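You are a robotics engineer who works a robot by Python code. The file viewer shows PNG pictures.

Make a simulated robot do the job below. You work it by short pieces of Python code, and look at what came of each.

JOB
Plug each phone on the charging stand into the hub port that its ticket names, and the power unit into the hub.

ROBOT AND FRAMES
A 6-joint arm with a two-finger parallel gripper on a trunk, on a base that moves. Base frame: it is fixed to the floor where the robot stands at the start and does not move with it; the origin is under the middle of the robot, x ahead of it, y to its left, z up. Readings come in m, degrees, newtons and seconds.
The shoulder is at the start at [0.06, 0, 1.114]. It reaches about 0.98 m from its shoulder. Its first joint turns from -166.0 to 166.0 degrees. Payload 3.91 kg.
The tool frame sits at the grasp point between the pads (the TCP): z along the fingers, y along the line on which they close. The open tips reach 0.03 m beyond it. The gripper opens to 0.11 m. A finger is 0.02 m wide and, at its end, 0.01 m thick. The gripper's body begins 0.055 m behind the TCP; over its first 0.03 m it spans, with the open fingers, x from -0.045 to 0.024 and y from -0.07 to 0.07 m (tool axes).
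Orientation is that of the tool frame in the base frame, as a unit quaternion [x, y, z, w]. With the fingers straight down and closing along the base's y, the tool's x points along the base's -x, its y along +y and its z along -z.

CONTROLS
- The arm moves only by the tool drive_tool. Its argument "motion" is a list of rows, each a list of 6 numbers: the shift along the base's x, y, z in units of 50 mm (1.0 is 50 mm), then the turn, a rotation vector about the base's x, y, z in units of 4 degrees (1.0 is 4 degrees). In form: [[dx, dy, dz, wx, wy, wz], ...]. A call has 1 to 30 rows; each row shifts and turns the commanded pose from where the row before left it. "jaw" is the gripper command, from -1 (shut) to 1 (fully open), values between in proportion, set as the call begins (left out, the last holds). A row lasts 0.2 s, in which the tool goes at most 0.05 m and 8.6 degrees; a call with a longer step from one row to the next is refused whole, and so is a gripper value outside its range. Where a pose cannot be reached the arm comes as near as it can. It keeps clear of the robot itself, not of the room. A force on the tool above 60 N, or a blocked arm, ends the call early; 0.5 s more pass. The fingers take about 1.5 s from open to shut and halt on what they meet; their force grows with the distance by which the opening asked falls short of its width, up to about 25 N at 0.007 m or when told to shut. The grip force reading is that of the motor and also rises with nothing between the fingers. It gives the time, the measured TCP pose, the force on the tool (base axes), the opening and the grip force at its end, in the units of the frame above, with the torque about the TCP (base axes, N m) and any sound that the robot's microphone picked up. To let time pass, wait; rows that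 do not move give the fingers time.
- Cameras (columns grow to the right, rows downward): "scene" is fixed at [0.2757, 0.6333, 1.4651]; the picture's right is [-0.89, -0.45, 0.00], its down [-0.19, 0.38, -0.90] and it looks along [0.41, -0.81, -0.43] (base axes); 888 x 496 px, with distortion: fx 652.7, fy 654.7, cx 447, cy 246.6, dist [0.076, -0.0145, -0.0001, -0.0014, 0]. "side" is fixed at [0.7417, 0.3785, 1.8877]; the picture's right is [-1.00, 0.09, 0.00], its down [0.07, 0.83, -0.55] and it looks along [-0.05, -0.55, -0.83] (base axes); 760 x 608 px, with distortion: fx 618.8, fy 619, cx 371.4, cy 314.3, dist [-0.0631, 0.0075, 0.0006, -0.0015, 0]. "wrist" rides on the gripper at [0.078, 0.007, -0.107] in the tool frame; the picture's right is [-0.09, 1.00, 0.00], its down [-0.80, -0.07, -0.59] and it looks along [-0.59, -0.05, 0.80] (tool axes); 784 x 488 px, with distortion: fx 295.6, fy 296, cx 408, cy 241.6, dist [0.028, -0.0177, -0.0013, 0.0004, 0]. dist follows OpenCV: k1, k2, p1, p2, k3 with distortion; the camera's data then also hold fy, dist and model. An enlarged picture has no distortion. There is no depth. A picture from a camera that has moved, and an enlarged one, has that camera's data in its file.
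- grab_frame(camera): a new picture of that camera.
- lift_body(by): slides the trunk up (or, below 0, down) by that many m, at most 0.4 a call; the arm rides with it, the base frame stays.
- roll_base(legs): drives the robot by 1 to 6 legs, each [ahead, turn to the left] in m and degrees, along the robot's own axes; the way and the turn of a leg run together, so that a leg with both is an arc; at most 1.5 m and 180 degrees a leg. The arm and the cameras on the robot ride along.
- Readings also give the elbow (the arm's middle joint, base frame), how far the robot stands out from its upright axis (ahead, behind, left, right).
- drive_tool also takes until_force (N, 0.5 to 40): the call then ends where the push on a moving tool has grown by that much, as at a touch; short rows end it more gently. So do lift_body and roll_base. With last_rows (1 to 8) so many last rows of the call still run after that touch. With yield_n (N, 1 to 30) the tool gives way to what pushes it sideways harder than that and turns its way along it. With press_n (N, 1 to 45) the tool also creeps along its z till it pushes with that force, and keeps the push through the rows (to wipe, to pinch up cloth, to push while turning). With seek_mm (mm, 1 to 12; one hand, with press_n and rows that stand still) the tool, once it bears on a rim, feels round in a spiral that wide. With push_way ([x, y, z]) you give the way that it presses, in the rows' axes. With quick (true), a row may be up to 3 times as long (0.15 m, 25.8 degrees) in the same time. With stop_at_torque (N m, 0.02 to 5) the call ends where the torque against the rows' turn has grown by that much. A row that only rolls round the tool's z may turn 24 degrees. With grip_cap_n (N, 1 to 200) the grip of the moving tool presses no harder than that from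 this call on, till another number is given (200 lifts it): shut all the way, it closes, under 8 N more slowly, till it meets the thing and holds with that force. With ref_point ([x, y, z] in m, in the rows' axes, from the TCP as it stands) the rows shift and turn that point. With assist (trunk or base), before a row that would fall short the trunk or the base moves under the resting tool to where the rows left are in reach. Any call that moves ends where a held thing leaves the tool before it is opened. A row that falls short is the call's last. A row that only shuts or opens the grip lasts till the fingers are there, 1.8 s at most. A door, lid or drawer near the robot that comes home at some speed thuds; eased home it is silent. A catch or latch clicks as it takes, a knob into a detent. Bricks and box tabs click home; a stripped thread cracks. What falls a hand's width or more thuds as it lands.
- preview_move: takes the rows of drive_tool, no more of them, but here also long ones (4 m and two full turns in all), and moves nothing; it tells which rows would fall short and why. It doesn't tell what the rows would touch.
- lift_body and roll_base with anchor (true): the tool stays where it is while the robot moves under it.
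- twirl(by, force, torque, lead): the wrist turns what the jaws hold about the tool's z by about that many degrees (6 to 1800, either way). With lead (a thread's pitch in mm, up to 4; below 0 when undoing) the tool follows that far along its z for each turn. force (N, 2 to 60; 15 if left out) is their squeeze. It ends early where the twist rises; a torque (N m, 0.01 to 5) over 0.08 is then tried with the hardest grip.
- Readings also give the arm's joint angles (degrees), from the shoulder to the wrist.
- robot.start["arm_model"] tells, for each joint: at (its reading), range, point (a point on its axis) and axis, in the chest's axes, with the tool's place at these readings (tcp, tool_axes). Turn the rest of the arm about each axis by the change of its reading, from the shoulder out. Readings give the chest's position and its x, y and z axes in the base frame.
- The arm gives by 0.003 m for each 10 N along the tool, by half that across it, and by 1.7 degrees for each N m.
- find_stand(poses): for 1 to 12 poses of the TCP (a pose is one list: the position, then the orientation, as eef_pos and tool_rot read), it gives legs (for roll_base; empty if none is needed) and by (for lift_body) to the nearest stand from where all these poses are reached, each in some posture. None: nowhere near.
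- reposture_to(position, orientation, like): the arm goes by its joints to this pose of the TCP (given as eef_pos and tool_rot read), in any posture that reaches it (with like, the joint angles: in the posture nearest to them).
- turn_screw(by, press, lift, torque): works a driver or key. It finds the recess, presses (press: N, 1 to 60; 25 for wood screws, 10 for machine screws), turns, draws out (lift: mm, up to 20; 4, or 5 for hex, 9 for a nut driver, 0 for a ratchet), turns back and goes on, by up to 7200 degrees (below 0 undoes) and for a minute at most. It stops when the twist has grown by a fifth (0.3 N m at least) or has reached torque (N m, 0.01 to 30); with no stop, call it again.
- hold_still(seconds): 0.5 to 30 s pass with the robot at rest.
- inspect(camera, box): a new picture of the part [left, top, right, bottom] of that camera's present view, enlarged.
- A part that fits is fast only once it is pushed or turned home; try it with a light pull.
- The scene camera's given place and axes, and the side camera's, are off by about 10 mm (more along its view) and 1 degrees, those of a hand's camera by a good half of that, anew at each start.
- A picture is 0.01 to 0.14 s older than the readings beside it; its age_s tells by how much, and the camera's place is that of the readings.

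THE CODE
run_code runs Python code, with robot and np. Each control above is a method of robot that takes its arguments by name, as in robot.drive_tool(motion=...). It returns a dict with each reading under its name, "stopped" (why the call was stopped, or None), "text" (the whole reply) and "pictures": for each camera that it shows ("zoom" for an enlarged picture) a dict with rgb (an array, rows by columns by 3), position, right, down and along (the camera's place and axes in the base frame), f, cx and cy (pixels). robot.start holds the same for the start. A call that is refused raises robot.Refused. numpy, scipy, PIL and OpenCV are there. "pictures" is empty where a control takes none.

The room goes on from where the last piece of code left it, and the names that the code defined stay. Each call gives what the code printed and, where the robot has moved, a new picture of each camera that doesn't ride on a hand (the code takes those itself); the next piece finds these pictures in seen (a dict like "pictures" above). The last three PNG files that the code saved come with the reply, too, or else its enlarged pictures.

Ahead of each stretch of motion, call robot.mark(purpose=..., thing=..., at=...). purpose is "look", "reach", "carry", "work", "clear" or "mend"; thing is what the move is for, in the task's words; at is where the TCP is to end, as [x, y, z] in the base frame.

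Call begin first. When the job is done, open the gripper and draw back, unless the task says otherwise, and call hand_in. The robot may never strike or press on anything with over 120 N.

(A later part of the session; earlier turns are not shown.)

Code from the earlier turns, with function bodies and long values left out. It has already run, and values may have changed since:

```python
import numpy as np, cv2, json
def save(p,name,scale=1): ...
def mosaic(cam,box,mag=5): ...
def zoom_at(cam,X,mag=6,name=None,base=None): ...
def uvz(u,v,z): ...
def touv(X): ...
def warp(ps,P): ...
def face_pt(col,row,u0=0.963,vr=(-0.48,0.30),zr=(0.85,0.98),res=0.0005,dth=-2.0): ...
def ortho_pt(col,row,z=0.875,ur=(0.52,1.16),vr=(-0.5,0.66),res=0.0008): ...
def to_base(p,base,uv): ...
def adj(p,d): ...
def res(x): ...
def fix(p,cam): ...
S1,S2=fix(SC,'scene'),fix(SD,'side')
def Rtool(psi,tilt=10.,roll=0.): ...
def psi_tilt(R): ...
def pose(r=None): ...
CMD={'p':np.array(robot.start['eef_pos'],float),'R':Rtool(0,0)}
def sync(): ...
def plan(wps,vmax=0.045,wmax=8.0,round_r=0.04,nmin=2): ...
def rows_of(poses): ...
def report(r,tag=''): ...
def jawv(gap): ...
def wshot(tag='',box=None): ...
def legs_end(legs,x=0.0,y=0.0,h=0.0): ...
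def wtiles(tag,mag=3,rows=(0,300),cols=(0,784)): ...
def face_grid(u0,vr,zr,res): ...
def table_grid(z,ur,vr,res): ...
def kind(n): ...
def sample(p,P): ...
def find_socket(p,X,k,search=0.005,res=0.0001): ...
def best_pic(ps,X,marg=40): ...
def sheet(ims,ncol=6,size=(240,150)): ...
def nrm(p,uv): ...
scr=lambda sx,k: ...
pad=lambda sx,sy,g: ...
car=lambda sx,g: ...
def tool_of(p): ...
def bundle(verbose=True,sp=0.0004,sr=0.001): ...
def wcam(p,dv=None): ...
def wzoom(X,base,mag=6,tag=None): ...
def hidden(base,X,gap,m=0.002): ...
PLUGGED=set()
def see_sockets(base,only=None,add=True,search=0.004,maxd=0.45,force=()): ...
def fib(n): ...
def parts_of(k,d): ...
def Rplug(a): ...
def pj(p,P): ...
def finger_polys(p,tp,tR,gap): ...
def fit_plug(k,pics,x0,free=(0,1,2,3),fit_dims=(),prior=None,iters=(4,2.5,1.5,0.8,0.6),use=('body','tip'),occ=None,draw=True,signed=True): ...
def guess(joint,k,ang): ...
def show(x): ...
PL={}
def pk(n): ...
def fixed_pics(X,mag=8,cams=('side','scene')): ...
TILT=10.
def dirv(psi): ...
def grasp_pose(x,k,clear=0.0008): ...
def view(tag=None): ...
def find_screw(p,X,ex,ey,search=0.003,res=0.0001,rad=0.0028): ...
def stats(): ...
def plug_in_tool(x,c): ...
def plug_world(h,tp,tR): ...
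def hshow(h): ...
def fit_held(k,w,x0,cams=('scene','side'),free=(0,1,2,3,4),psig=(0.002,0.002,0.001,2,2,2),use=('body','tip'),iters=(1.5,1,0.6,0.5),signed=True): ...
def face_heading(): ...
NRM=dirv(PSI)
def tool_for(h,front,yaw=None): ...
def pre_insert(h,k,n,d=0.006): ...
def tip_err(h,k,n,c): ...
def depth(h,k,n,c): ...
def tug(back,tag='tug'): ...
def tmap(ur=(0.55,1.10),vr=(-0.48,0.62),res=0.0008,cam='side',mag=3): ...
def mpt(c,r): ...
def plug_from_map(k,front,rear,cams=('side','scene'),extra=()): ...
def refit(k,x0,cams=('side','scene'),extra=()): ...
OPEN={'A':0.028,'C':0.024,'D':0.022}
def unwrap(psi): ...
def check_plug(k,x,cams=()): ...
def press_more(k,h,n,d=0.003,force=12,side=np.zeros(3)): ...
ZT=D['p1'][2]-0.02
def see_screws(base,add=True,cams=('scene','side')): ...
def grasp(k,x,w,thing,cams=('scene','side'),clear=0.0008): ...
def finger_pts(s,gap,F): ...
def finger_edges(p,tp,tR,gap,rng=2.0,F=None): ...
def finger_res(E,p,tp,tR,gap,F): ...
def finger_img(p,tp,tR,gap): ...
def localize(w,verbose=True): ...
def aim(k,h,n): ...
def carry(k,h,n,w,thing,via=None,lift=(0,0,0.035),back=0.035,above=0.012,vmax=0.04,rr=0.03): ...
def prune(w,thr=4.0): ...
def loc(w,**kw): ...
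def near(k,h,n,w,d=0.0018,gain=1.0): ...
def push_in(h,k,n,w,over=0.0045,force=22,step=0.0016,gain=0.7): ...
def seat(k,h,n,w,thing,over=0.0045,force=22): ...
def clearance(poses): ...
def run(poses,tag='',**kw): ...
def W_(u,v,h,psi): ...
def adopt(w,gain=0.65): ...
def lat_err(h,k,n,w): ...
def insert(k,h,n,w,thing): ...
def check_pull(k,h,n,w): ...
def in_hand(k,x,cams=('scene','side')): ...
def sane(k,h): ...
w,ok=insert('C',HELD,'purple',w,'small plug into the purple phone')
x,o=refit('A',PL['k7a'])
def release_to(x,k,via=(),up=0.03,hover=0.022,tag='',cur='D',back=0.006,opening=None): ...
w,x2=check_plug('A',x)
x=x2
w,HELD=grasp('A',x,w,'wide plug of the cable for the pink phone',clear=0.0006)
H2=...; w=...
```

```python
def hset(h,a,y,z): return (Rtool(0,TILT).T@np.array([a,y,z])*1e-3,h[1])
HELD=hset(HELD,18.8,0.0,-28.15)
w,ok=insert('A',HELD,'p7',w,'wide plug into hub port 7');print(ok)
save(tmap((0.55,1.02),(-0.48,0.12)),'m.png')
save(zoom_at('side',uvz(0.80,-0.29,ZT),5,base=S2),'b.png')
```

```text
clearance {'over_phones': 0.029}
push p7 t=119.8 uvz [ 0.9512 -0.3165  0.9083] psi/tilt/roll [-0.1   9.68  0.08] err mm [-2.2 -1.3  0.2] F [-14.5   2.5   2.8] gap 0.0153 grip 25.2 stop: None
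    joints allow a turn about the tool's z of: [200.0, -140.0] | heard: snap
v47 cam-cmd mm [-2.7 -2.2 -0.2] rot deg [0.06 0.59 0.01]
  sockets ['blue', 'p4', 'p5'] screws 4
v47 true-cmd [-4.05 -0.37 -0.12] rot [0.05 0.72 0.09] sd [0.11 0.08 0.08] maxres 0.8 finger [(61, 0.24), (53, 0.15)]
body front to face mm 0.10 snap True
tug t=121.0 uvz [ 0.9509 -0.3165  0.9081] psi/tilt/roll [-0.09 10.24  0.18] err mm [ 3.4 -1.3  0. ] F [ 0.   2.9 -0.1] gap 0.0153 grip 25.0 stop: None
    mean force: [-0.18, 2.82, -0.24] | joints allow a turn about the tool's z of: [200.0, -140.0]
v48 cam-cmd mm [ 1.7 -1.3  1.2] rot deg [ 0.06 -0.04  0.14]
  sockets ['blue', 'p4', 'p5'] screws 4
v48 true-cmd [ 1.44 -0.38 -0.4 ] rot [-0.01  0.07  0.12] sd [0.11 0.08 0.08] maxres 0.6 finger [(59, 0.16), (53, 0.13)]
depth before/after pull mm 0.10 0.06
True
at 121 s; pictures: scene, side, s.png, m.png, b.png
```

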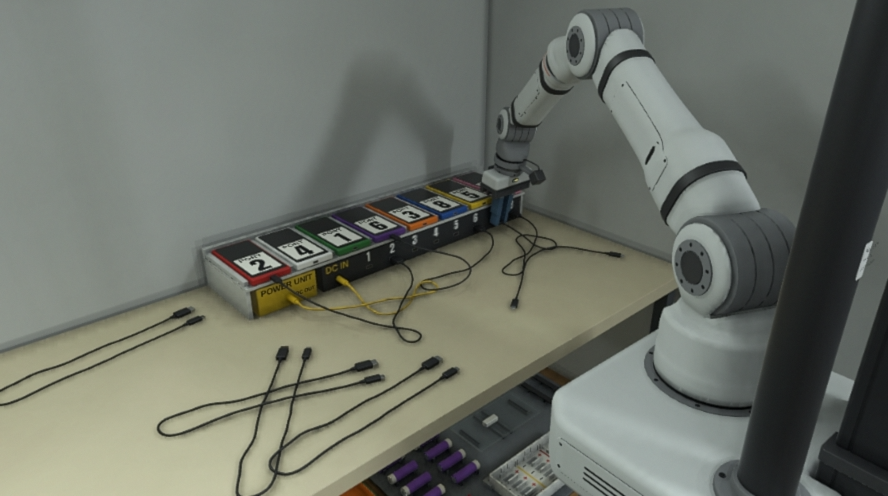

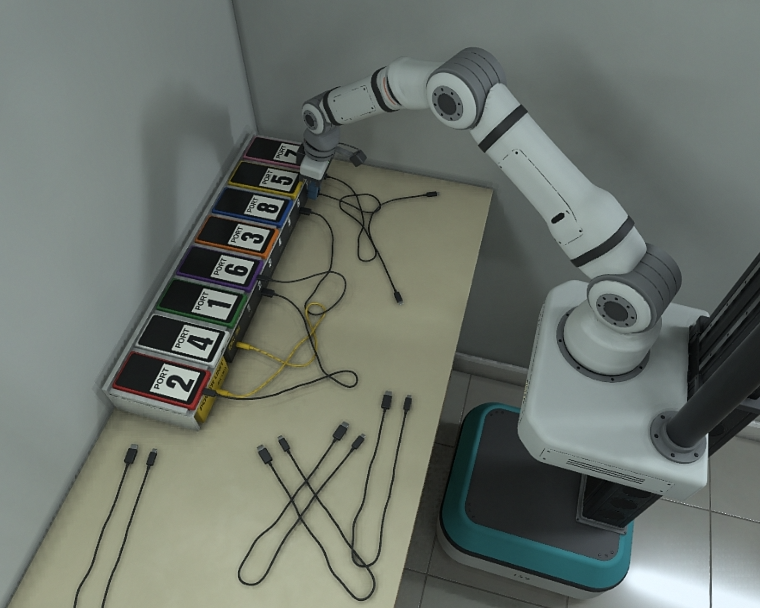

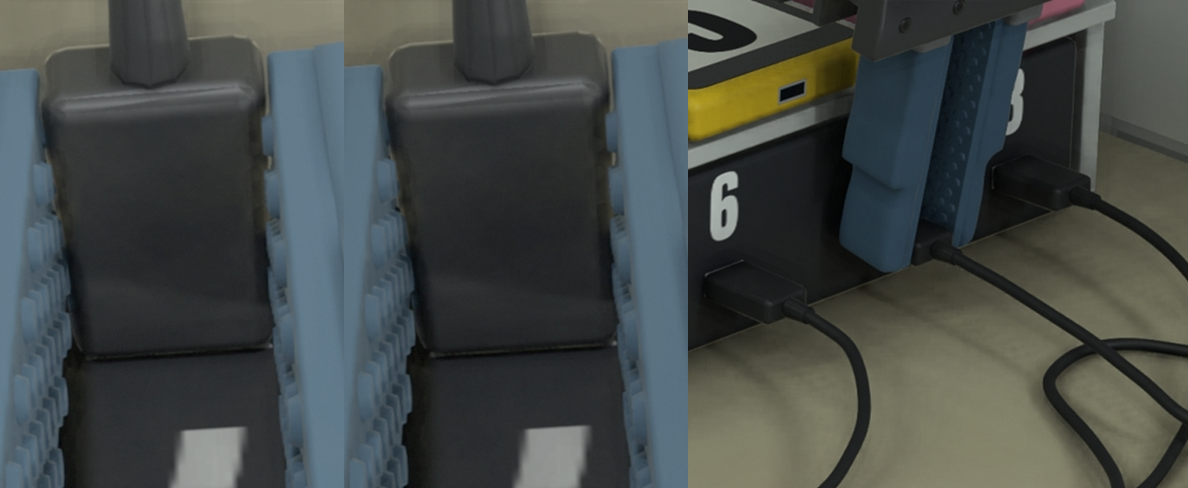

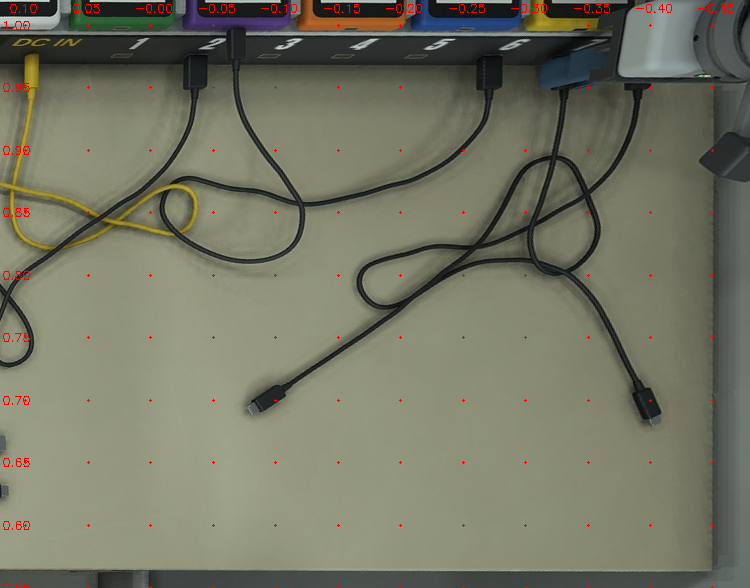

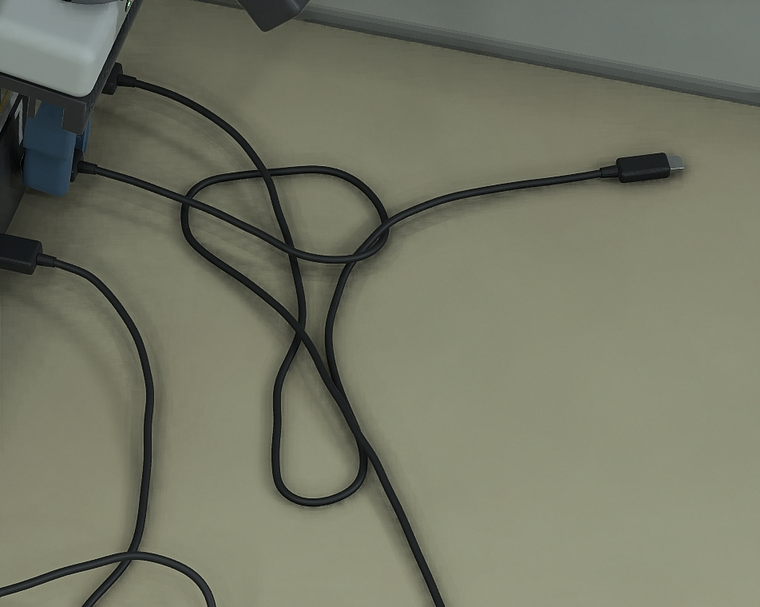

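```python
def more_pull(k,h,n,d=0.0011):
    robot.mark(purpose='work',thing='light pull on the seated plug',at=(CMD['p']-NRM*d).tolist())
    r=run([(CMD['p']-NRM*d,CMD['R'])]*3,'tug');w=view();c=loc(w);d1=depth(h,k,n,c);print('depth mm %.2f'%(d1*1000));return w,d1>-0.0008
w,ok=more_pull('A',HELD,'p7');assert ok
x,o=plug_from_map('C',(257,406),(282,391));save(o['img'],'b.png');assert float(o['info'].split()[-1])>0.75
r=release_to(x,'C',tag='small plug of the cable in port 7',cur='A',up=0.035,via=[W_(0.76,-0.15,0.11,100)])
w,x2=check_plug('C',x);assert np.linalg.norm(x2[:3]-x[:3])<0.002
x=x2
w,HELD=grasp('C',x,w,'small plug of the cable in port 7',clear=0.0005);sane('C',HELD)
```

```text
tug t=121.7 uvz [ 0.9507 -0.3165  0.908 ] psi/tilt/roll [ 0.02 10.6   0.12] err mm [ 4.2 -1.3 -0.1] F [ 2.1  3.3 -1.2] gap 0.0153 grip 25.3 stop: None
    mean force: [2.94, 2.16, 0.14] | joints allow a turn about the tool's z of: [200.0, -140.0]
v49 cam-cmd mm [ 3.4 -1.8  0.6] rot deg [ 0.06 -0.3   0.11]
  sockets ['blue', 'p4', 'p5'] screws 4
v49 true-cmd [ 2.47 -0.37 -0.51] rot [-0.03 -0.22  0.15] sd [0.11 0.08 0.08] maxres 0.8 finger [(60, 0.2), (54, 0.22)]
depth mm 0.13
plug [  0.6952  -0.0851   0.8635 123.4411   0.       0.    ] edges [74, 61] inl 0.96
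open t=123.1 uvz [ 0.95   -0.3157  0.9072] psi/tilt/roll [-0.11 10.49  0.11] err mm [ 3.5 -0.5 -0.9] F [ 0.5 -0.1  0.1] gap 0.028 grip 0.1 stop: None
    mean force: [-0.14, 0.16, 0.3] | joints allow a turn about the tool's z of: [200.0, -140.0]
   clearance {}
pre small plug of the cable in port 7 t=127.3 uvz [ 0.7068 -0.1018  0.9121] psi/tilt/roll [123.69  10.04  -0.03] err mm [ 1.1 -0.9 -2. ] F [-0.6 -1.  -0.4] gap 0.0239 grip 0.1 stop: None
    joints allow a turn about the tool's z of: [320.0, -20.0]
v50 cam-cmd mm [ 1.   1.  -0.6] rot deg [-0.   -0.06  0.23]
  sockets [] screws 8
v50 true-cmd [ 1.24  0.41 -1.62] rot [0.02 0.01 0.23] sd [0.08 0.23 0.19] maxres 0.3 finger [(102, 0.1), (99, 0.11)]
was [  0.6952  -0.0851   0.8635 123.4411   0.       0.    ] 
now [  0.6949  -0.0848   0.8635 123.5675   0.       0.    ] edges [85] inl 1.00
down t=128.8 uvz [ 0.7066 -0.1039  0.8916] psi/tilt/roll [123.68  10.11  -0.12] err mm [ 1.3 -3.4 -0.2] F [-0.2  0.7  0.8] gap 0.0239 grip 0.0 stop: None
    joints allow a turn about the tool's z of: [320.0, -20.0]
close t=129.5 uvz [ 0.7068 -0.1039  0.8915] psi/tilt/roll [123.68  10.11  -0.12] err mm [ 1.5 -3.4 -0.3] F [0.8 1.1 0.8] gap 0.0112 grip 25.2 stop: None
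    mean force: [0.0, 0.11, 0.4] | joints allow a turn about the tool's z of: [320.0, -20.0]
v51 cam-cmd mm [ 1.9 -0.3 -1. ] rot deg [ 0.03  0.09 -0.09]
  sockets [] screws 8
v51 true-cmd [ 1.07 -0.99 -0.08] rot [0.08 0.06 0.01] sd [0.09 0.25 0.21] maxres 0.4 finger [(71, 0.22), (79, 0.15)]
finger clearance mm 0.42 expected in hand [ 20.28  -0.   -28.49  -0.    -0.1   -0.01]
plug [  0.6951  -0.0845   0.8633 123.6011   0.       0.    ] in hand [ 20.39  -0.04 -28.49   0.02  -0.1   -0.01] edges [34] inl 0.97
at 130 s; pictures: scene, side, b.png, a.png, g.png
```

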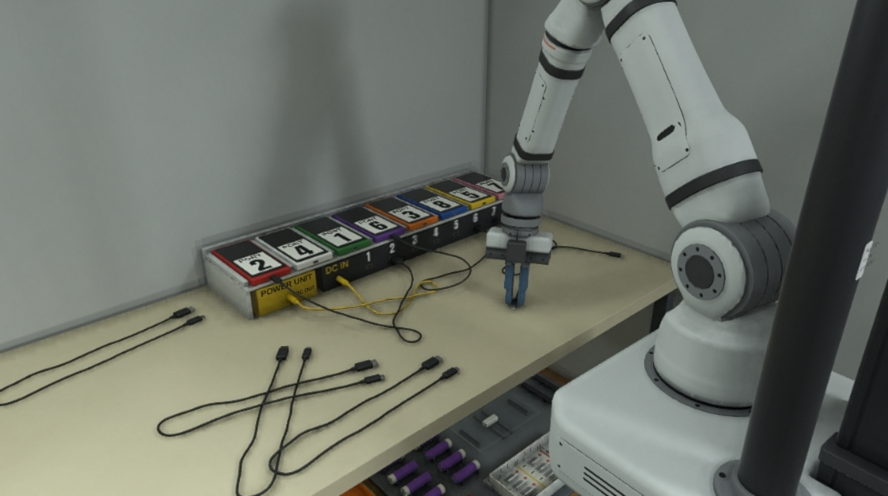

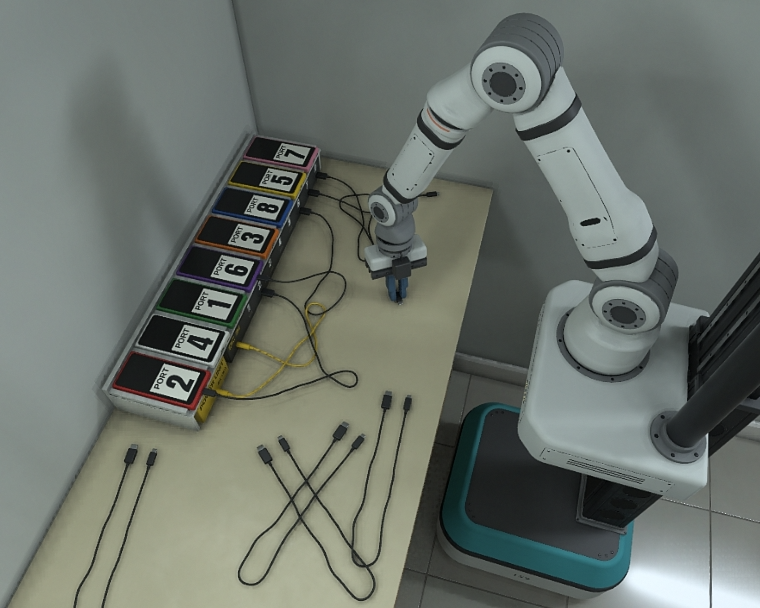

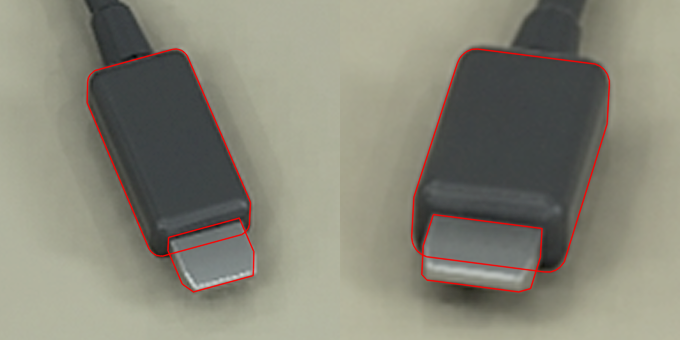

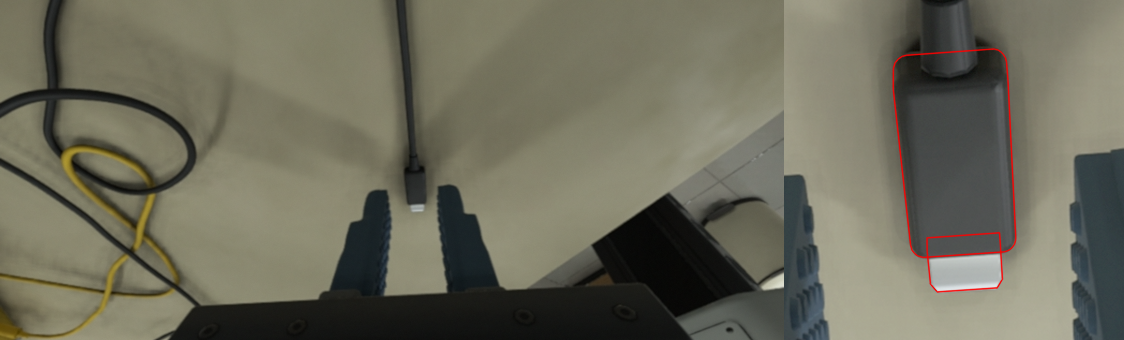

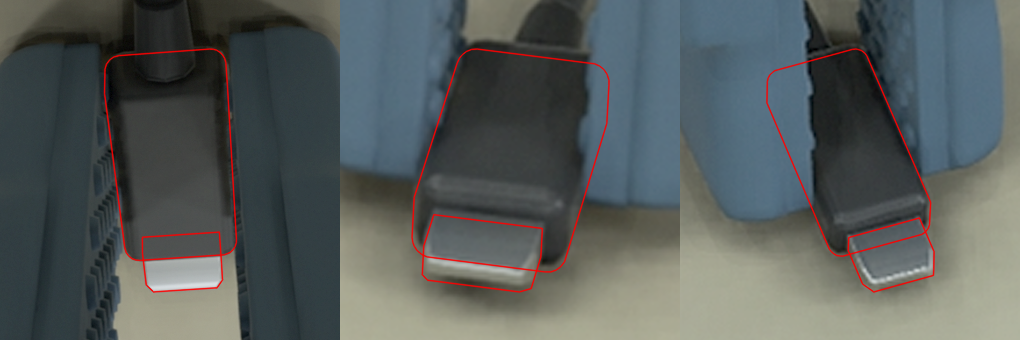

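```python
w,H2=carry('C',HELD,'pink',w,'small plug to the pink phone (port 7)',lift=(0.012,-0.012,0.06),via=[(0.79,-0.21,0.125),(0.865,-0.345,0.118)],back=0.03,above=0.003,rr=0.05)
```

```text
clearance {'right_wall': 0.02}
to pink t=133.6 uvz [ 0.9354 -0.3678  0.957 ] psi/tilt/roll [-0.02 10.1  -0.32] err mm [ 0.6  0.2 -0.4] F [ 0.1 -0.5 -1.5] gap 0.0112 grip 24.6 stop: None
    joints allow a turn about the tool's z of: [200.0, -140.0]
v52 cam-cmd mm [ 1.7 -0.6  0.4] rot deg [-0.27 -0.02  0.09]
  sockets ['blue', 'yellow', 'pink', 'p5'] screws 4
v52 true-cmd [-0.16  0.76 -0.2 ] rot [-0.33  0.06  0.11] sd [0.13 0.09 0.13] maxres 0.8 finger []
tip-socket mm (ahead,left,up) [-6.2   0.65 -0.22] yaw,pitch,roll [ 0.11 -0.06 -0.33]
plug [ 0.9549 -0.3674  0.9288  0.3793  1.3451 -0.3254] in hand [ 20.33   0.07 -28.44   0.46   1.31  -0.01] edges [38, 1] inl 0.85
tip-socket mm (ahead,left,up) [-6.26  0.81 -0.01] yaw,pitch,roll [ 0.56  1.35 -0.33]
at 134 s; pictures: scene, side, a.png
```

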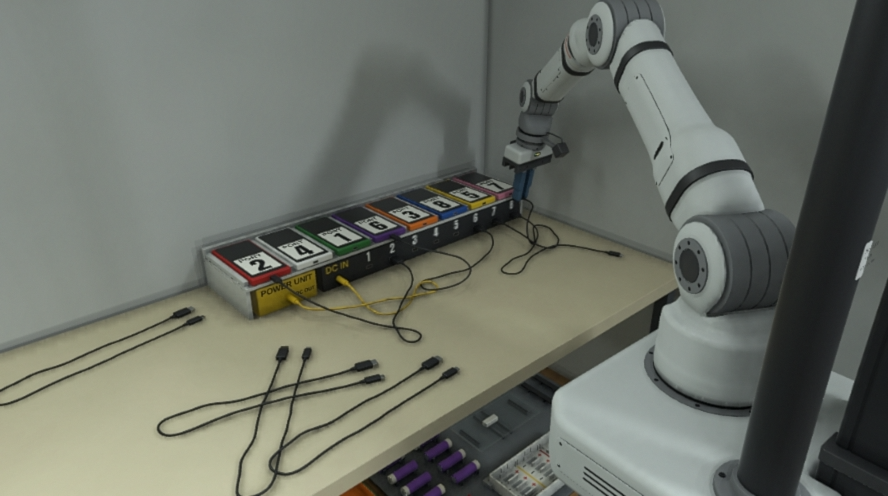

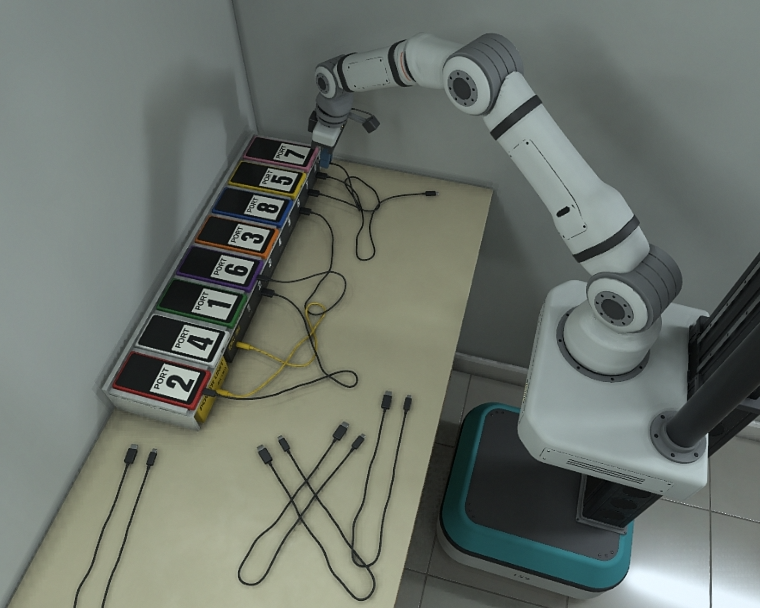

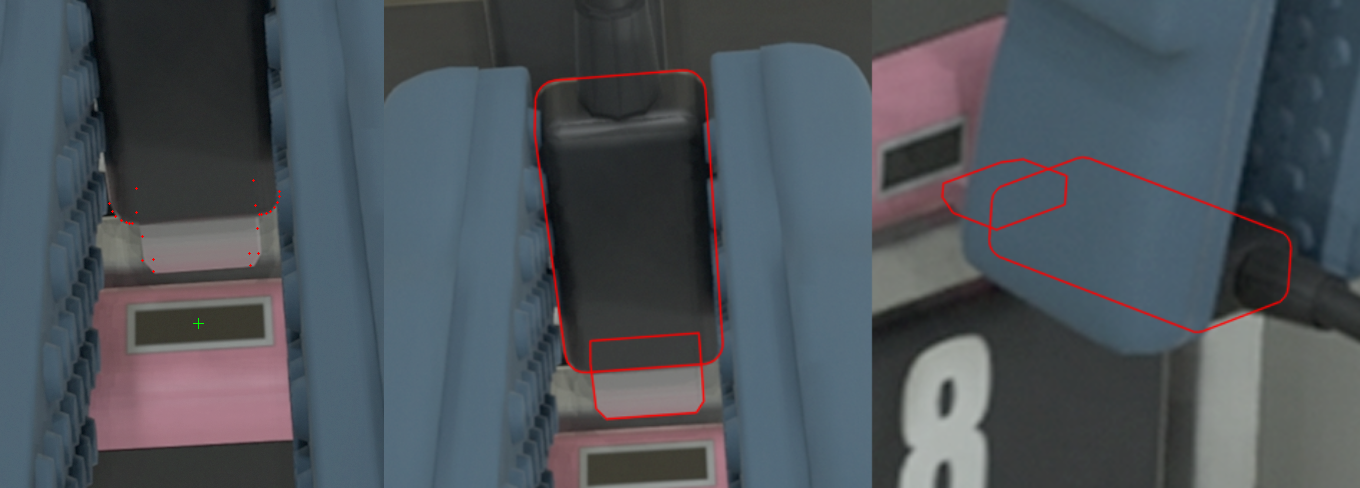

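```python
w,ok=insert('C',HELD,'pink',w,'small plug into the pink phone');print(ok)
save(tmap((0.55,1.02),(-0.48,0.55)),'m.png')
save(np.hstack([zoom_at('side',uvz(0.755,0.35,ZT),10,base=S2)['rgb'],zoom_at('side',uvz(0.64,0.41,ZT),10,base=S2)['rgb']]),'b.png')
```

```text
clearance {'right_wall': 0.021}
push pink t=136.0 uvz [ 0.9494 -0.3691  0.9567] psi/tilt/roll [-0.08  9.88  0.23] err mm [-2.4 -1.  -0.7] F [-7.8 -0.  -1.4] gap 0.0112 grip 25.1 stop: None
    joints allow a turn about the tool's z of: [200.0, -140.0] | heard: snap
v53 cam-cmd mm [-2.7 -2.6 -0.3] rot deg [0.2  0.27 0.09]
  sockets ['blue', 'yellow', 'p5'] screws 4
v53 true-cmd [-3.73 -0.37 -0.32] rot [0.15 0.36 0.11] sd [0.11 0.08 0.1 ] maxres 0.8 finger [(54, 0.24), (50, 0.29)]
body front to face mm 0.59 snap True
tug t=137.0 uvz [ 0.946  -0.3708  0.9575] psi/tilt/roll [-0.1  10.26  0.07] err mm [ 0.  -2.7  0.1] F [-0.6 -0.6 -1.8] gap 0.0112 grip 24.9 stop: None
    mean force: [0.36, 0.09, -1.25] | joints allow a turn about the tool's z of: [200.0, -140.0]
v54 cam-cmd mm [ 1.4 -3.1 -0.6] rot deg [ 0.16 -0.19  0.06]
  sockets ['blue', 'yellow', 'p5'] screws 4
v54 true-cmd [-0.56 -0.78 -0.44] rot [ 0.08 -0.09  0.11] sd [0.11 0.09 0.1 ] maxres 0.6 finger [(58, 0.26), (49, 0.29)]
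depth before/after pull mm 0.59 -1.84
False
at 137 s; pictures: scene, side, s.png, m.png, b.png
```

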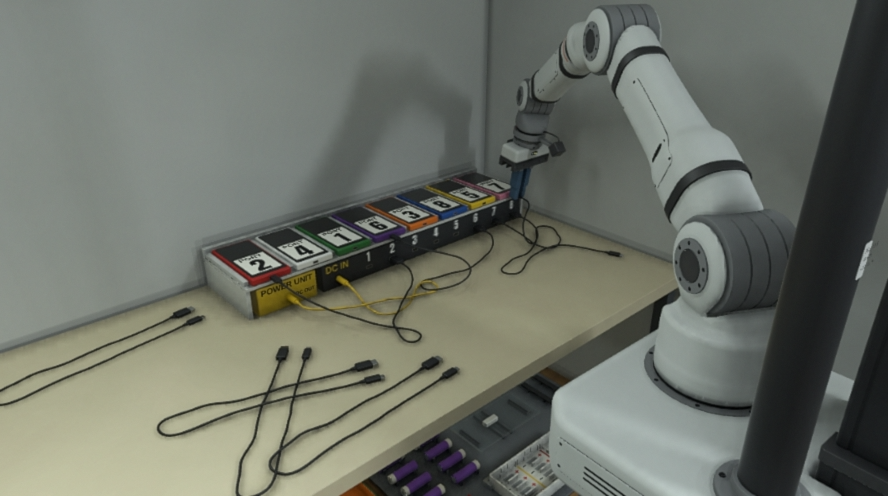

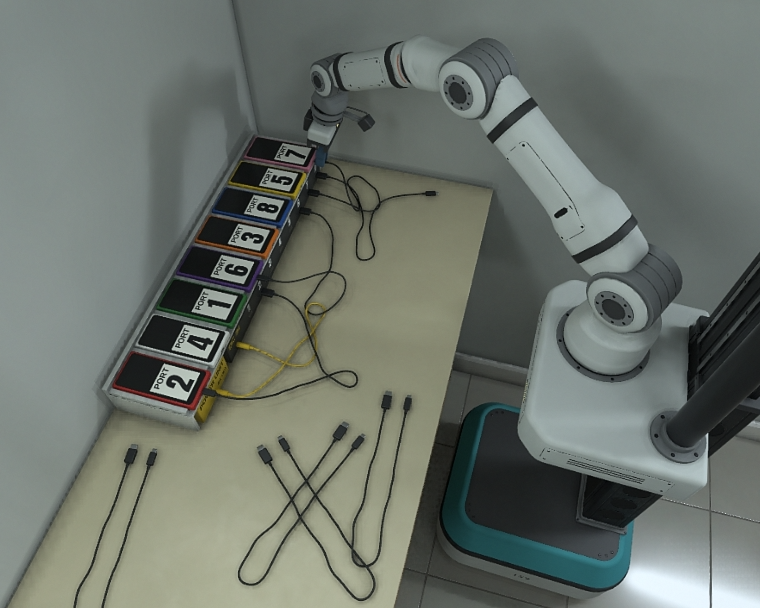

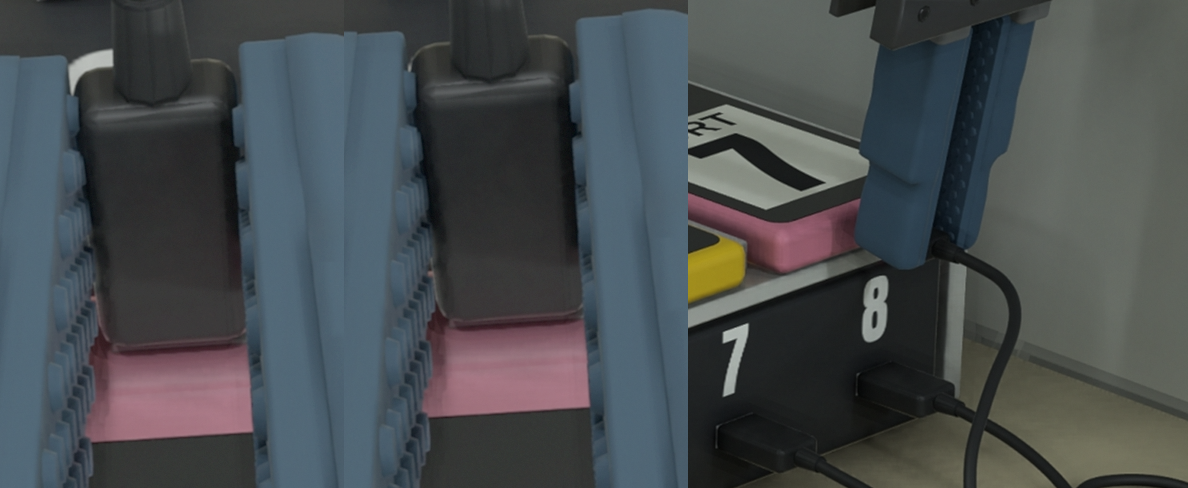

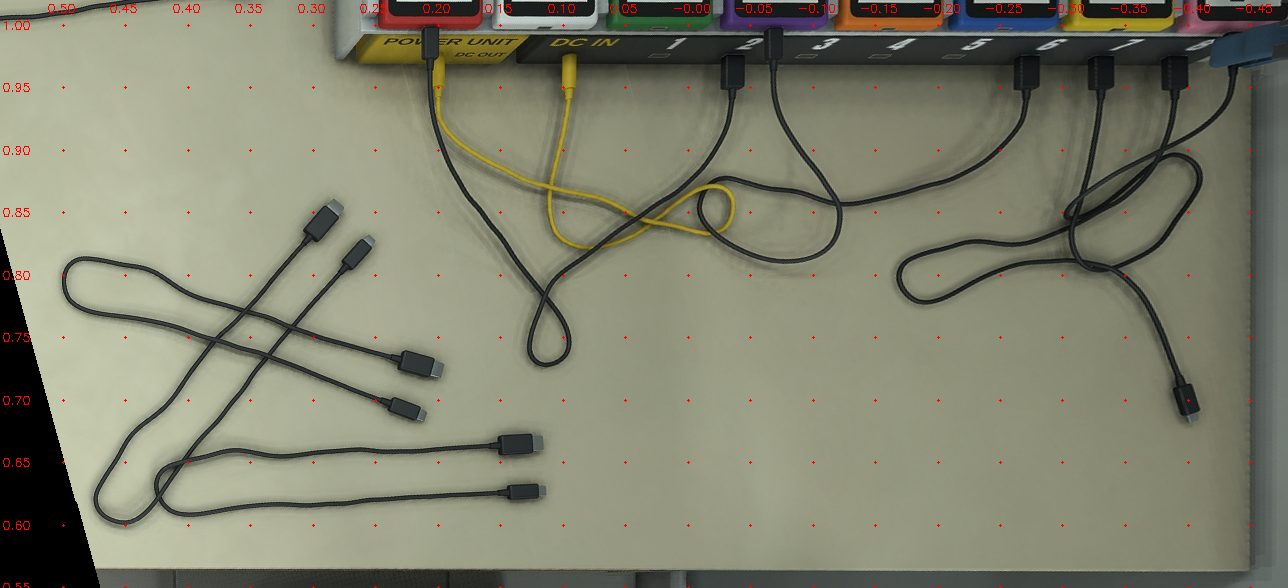

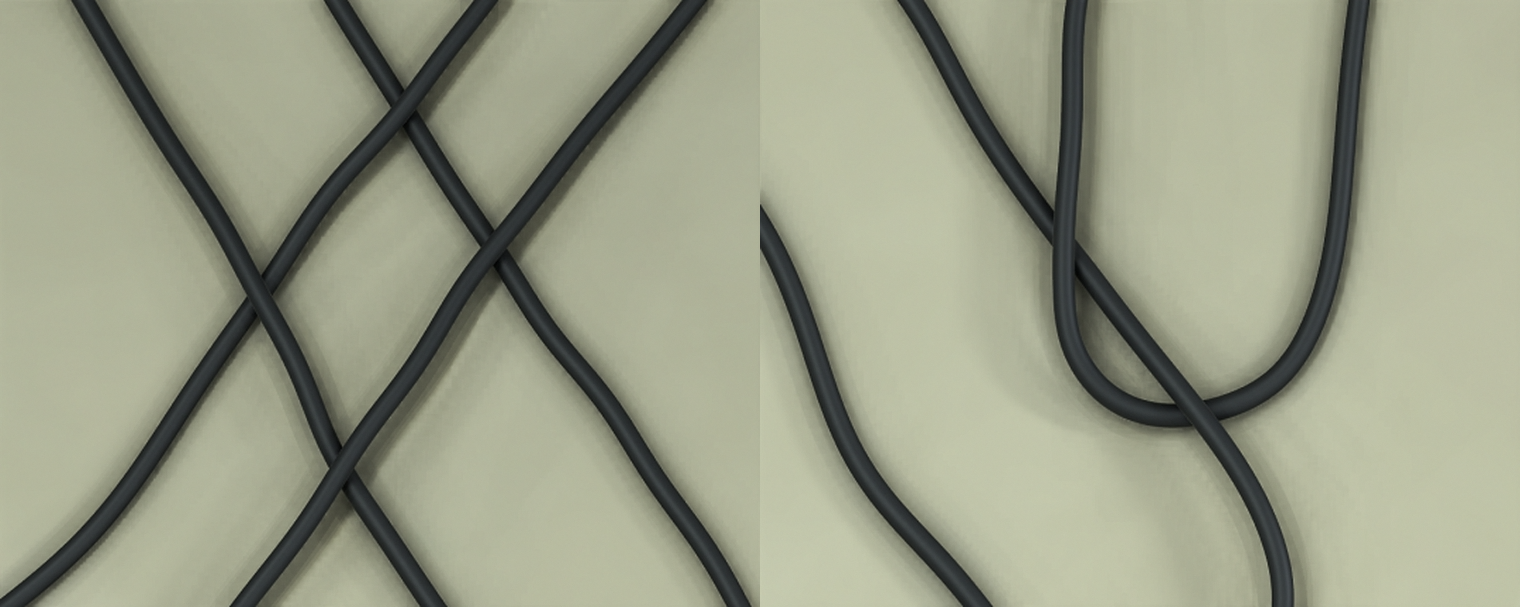

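```python
PLUGGED.add('pink')
x,o=refit('A',PL['k4a']);assert float(o['info'].split()[-1])>0.7
r=release_to(x,'A',tag='wide plug of the cable for the white phone',cur='C',up=0.02,back=0.008,via=[W_(0.88,-0.29,0.135,-10),W_(0.75,0.16,0.12,-97)])
w,x2=check_plug('A',x);assert np.linalg.norm(x2[:3]-x[:3])<0.002
x=x2
w,HELD=grasp('A',x,w,'wide plug of the cable for the white phone',clear=0.0006);sane('A',HELD)
```

```text
plug [   0.7254    0.2058    0.8644 -105.5739    0.        0.    ] edges [100, 93] inl 0.91
open t=137.9 uvz [ 0.9469 -0.3695  0.9584] psi/tilt/roll [-0.09 10.24  0.18] err mm [ 0.9 -1.4  1. ] F [-0.8 -0.4 -0.3] gap 0.024 grip 0.0 stop: None
    mean force: [-0.29, 0.09, -0.34] | joints allow a turn about the tool's z of: [200.0, -140.0]
   clearance {'right_wall': 0.021}
pre wide plug of the cable for the white phone t=142.0 uvz [0.731  0.2224 0.9161] psi/tilt/roll [-105.43   10.37    0.45] err mm [ 0.3 -2.6  2. ] F [ 0.3 -0.3  0. ] gap 0.0281 grip 0.0 stop: None
    joints allow a turn about the tool's z of: [20.0, -320.0]
v55 cam-cmd mm [-0.2 -3.2  2.3] rot deg [-0.44 -0.27  0.32]
  sockets [] screws 0
v55 true-cmd [ 0.94 -1.12  1.75] rot [-0.45 -0.31  0.21] sd [0.44 0.6  0.52] maxres 0.0 finger [(62, 0.16)]
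was [   0.7254    0.2058    0.8644 -105.5739    0.        0.    ] 
now [   0.7257    0.2056    0.8644 -105.4852    0.        0.    ] edges [102] inl 0.90
down t=143.5 uvz [0.7323 0.2228 0.8908] psi/tilt/roll [-105.33   10.32    0.34] err mm [ 1.3 -2.1 -1.1] F [-0.4 -0.7  0.2] gap 0.0281 grip 0.0 stop: None
    joints allow a turn about the tool's z of: [20.0, -320.0]
close t=144.2 uvz [0.7311 0.2237 0.8911] psi/tilt/roll [-105.34   10.42    0.29] err mm [ 0.  -1.2 -0.8] F [ 0.2 -0.2  1.5] gap 0.015 grip 25.2 stop: None
    mean force: [-0.46, 0.08, 0.77] | joints allow a turn about the tool's z of: [20.0, -320.0]
v56 cam-cmd mm [-0.1 -1.4 -0.6] rot deg [-0.5  -0.17  0.18]
  sockets [] screws 0
v56 true-cmd [ 1.53  0.01 -0.29] rot [-0.48 -0.17  0.16] sd [0.42 0.56 0.5 ] maxres 0.0 finger [(65, 0.2)]
finger clearance mm 0.28 expected in hand [ 20.23  -0.   -27.84  -0.    -0.42  -0.29]
plug [   0.7274    0.2057    0.8639 -105.3353    0.        0.    ] in hand [ 19.7    0.01 -27.83  -0.01  -0.42  -0.29] edges [53] inl 0.74
at 144 s; pictures: scene, side, a.png, g.png
```

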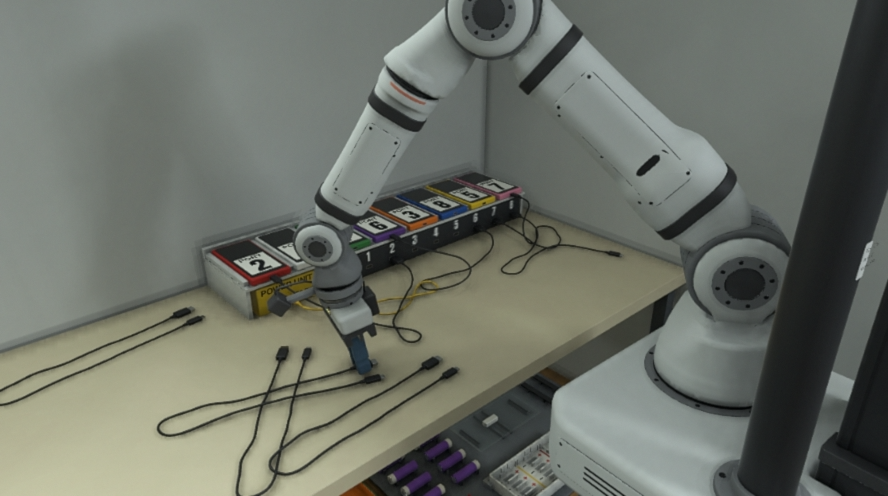

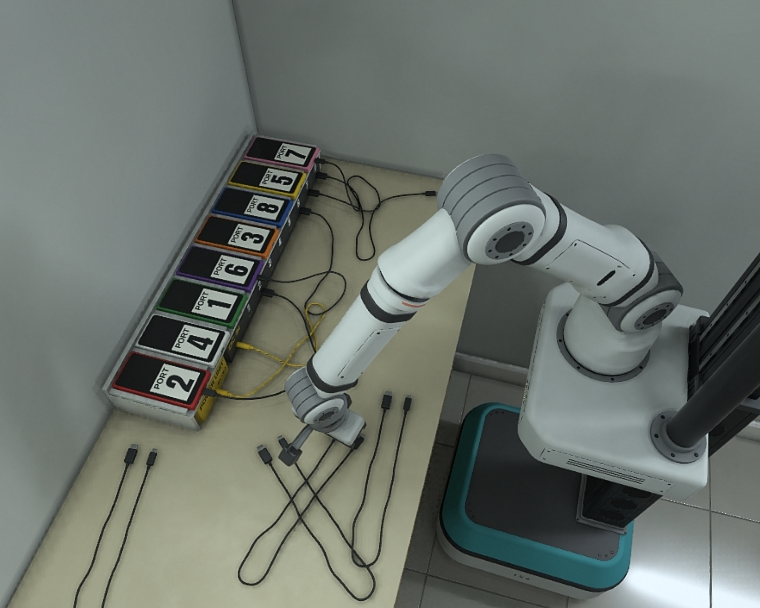

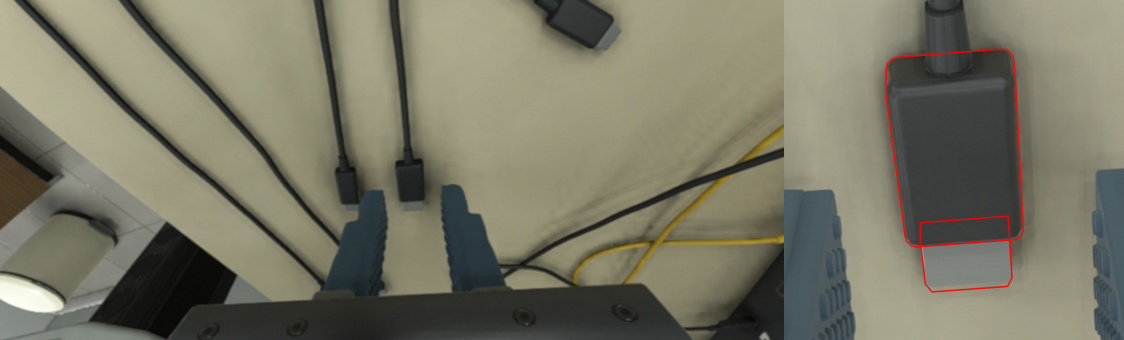

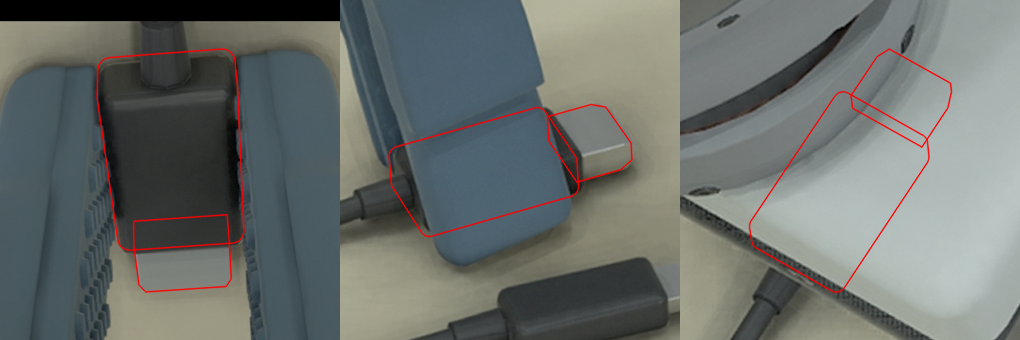

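```python
w,H2=carry('A',HELD,'p4',w,'wide plug to hub port 4',lift=(0.005,-0.025,0.05),via=[(0.77,0.0,0.115),(0.86,-0.135,0.11)],back=0.025,above=0.014,rr=0.05,vmax=0.035)
save(tmap((0.55,1.02),(-0.25,0.55)),'m.png')
```

```text
clearance {'over_phones': 0.042}
to p4 t=148.2 uvz [ 0.9326 -0.1429  0.9078] psi/tilt/roll [-0.17 10.5   0.71] err mm [-0.6 -1.3  0.1] F [-1.2  0.4 -0.6] gap 0.0151 grip 24.8 stop: None
    joints allow a turn about the tool's z of: [180.0, -160.0]
v57 cam-cmd mm [-0.4 -2.   1. ] rot deg [ 0.31  0.02 -0.27]
  sockets ['p1', 'p3', 'p4', 'p5'] screws 3
v57 true-cmd [-0.22 -0.46 -0.08] rot [ 0.33  0.02 -0.1 ] sd [0.09 0.09 0.1 ] maxres 0.4 finger []
tip-socket mm (ahead,left,up) [-6.23 -0.35 -0.09] yaw,pitch,roll [-0.1  -0.02  0.33]
plug [ 0.9537 -0.1419  0.88   -0.09   -0.3551  0.3277] in hand [ 20.48  -0.07 -27.81   0.17  -0.76  -0.29] edges [56, 12] inl 0.82
tip-socket mm (ahead,left,up) [-5.45 -0.41 -0.11] yaw,pitch,roll [ 0.09 -0.36  0.33]
at 149 s; pictures: scene, side, a.png, m.png
```

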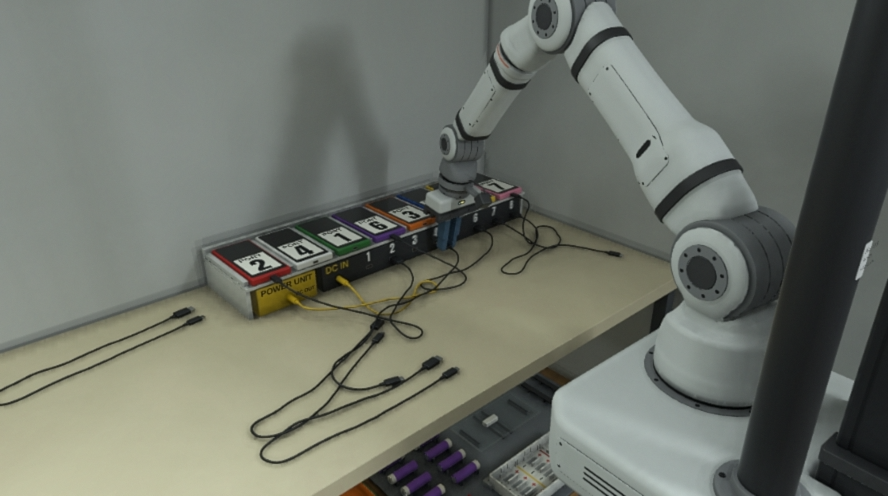

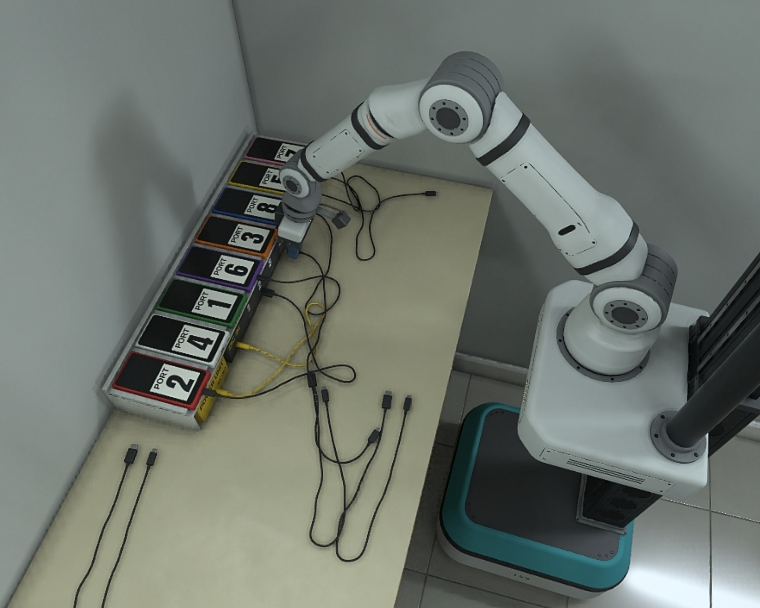

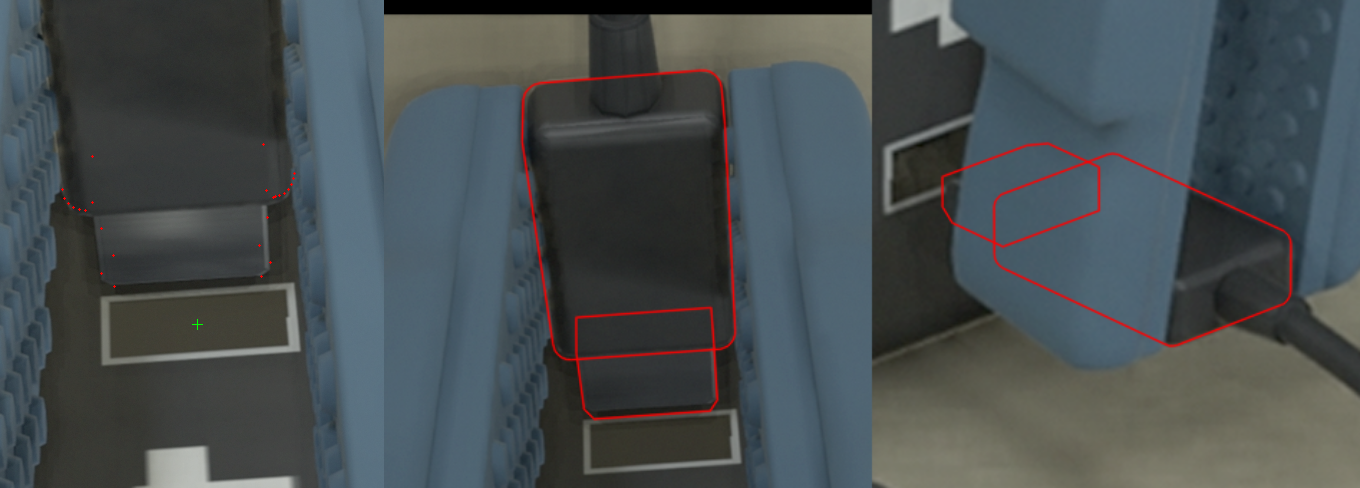

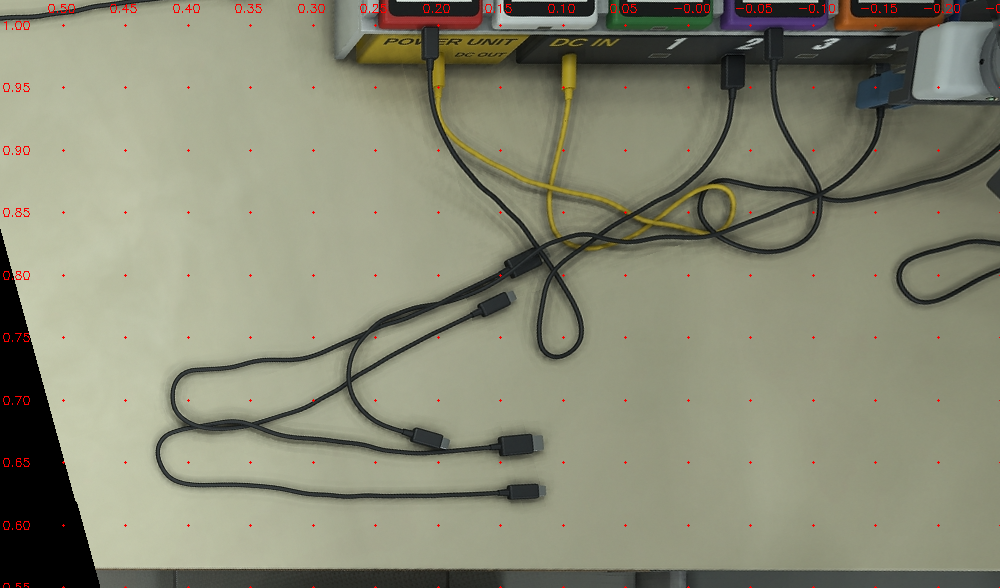

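```python
def check_pull(k,h,n,w):
    c=wcam(w);d0=depth(h,k,n,c);back=max((CMD['p']-c['tp'])@NRM,0)+(0.0016 if k=='C' else 0.0022)
    robot.mark(purpose='work',thing='light pull on the seated plug',at=(CMD['p']-NRM*back).tolist())
    r=tug(back);w=view();c=loc(w);d1=depth(h,k,n,c);print('depth before/after pull mm %.2f %.2f'%(d0*1000,d1*1000))
    ok=d1>d0-(0.003 if k=='C' else 0.0007)
    if ok: PLUGGED.add(n)
    return w,ok
HELD=hset(HELD,20.1,0.0,-27.9)
w,ok=insert('A',HELD,'p4',w,'wide plug into hub port 4');print(ok)
X=uvz(0.745,0.19,ZT)
save(zoom_at('side',X,6,base=S2),'a.png');save(zoom_at('scene',X,6,base=S1),'b.png')
```

```text
clearance {'over_phones': 0.028}
push p4 t=151.3 uvz [ 0.9489 -0.141   0.9067] psi/tilt/roll [-0.08 10.11  0.27] err mm [-3.7  0.6 -1.1] F [-9.6 -0.5  1.1] gap 0.0151 grip 24.9 stop: None
    joints allow a turn about the tool's z of: [180.0, -160.0] | heard: snap
v58 cam-cmd mm [-4.1 -0.4 -0.6] rot deg [ 0.03  0.39 -0.07]
  sockets ['yellow', 'p1', 'p3', 'p5'] screws 3
v58 true-cmd [-4.48  0.39  0.02] rot [-0.    0.37 -0.05] sd [0.04 0.06 0.04] maxres 0.5 finger []
body front to face mm -0.16 snap True
tug t=152.1 uvz [ 0.9486 -0.141   0.9064] psi/tilt/roll [ 0.02 10.81  0.28] err mm [ 2.7  0.6 -1.4] F [ 4.6  1.4 -3.1] gap 0.015 grip 25.1 stop: None
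    mean force: [4.96, -1.52, -2.36] | joints allow a turn about the tool's z of: [180.0, -160.0]
v59 cam-cmd mm [ 1.9 -0.6 -0.8] rot deg [-0.08 -0.34  0.09]
  sockets ['yellow', 'p1', 'p3', 'p5'] screws 3
v59 true-cmd [ 1.87  0.32 -0.24] rot [-0.04 -0.32  0.06] sd [0.04 0.06 0.04] maxres 0.7 finger []
depth before/after pull mm -0.16 -0.16
True
at 152 s; pictures: scene, side, s.png, a.png, b.png
```

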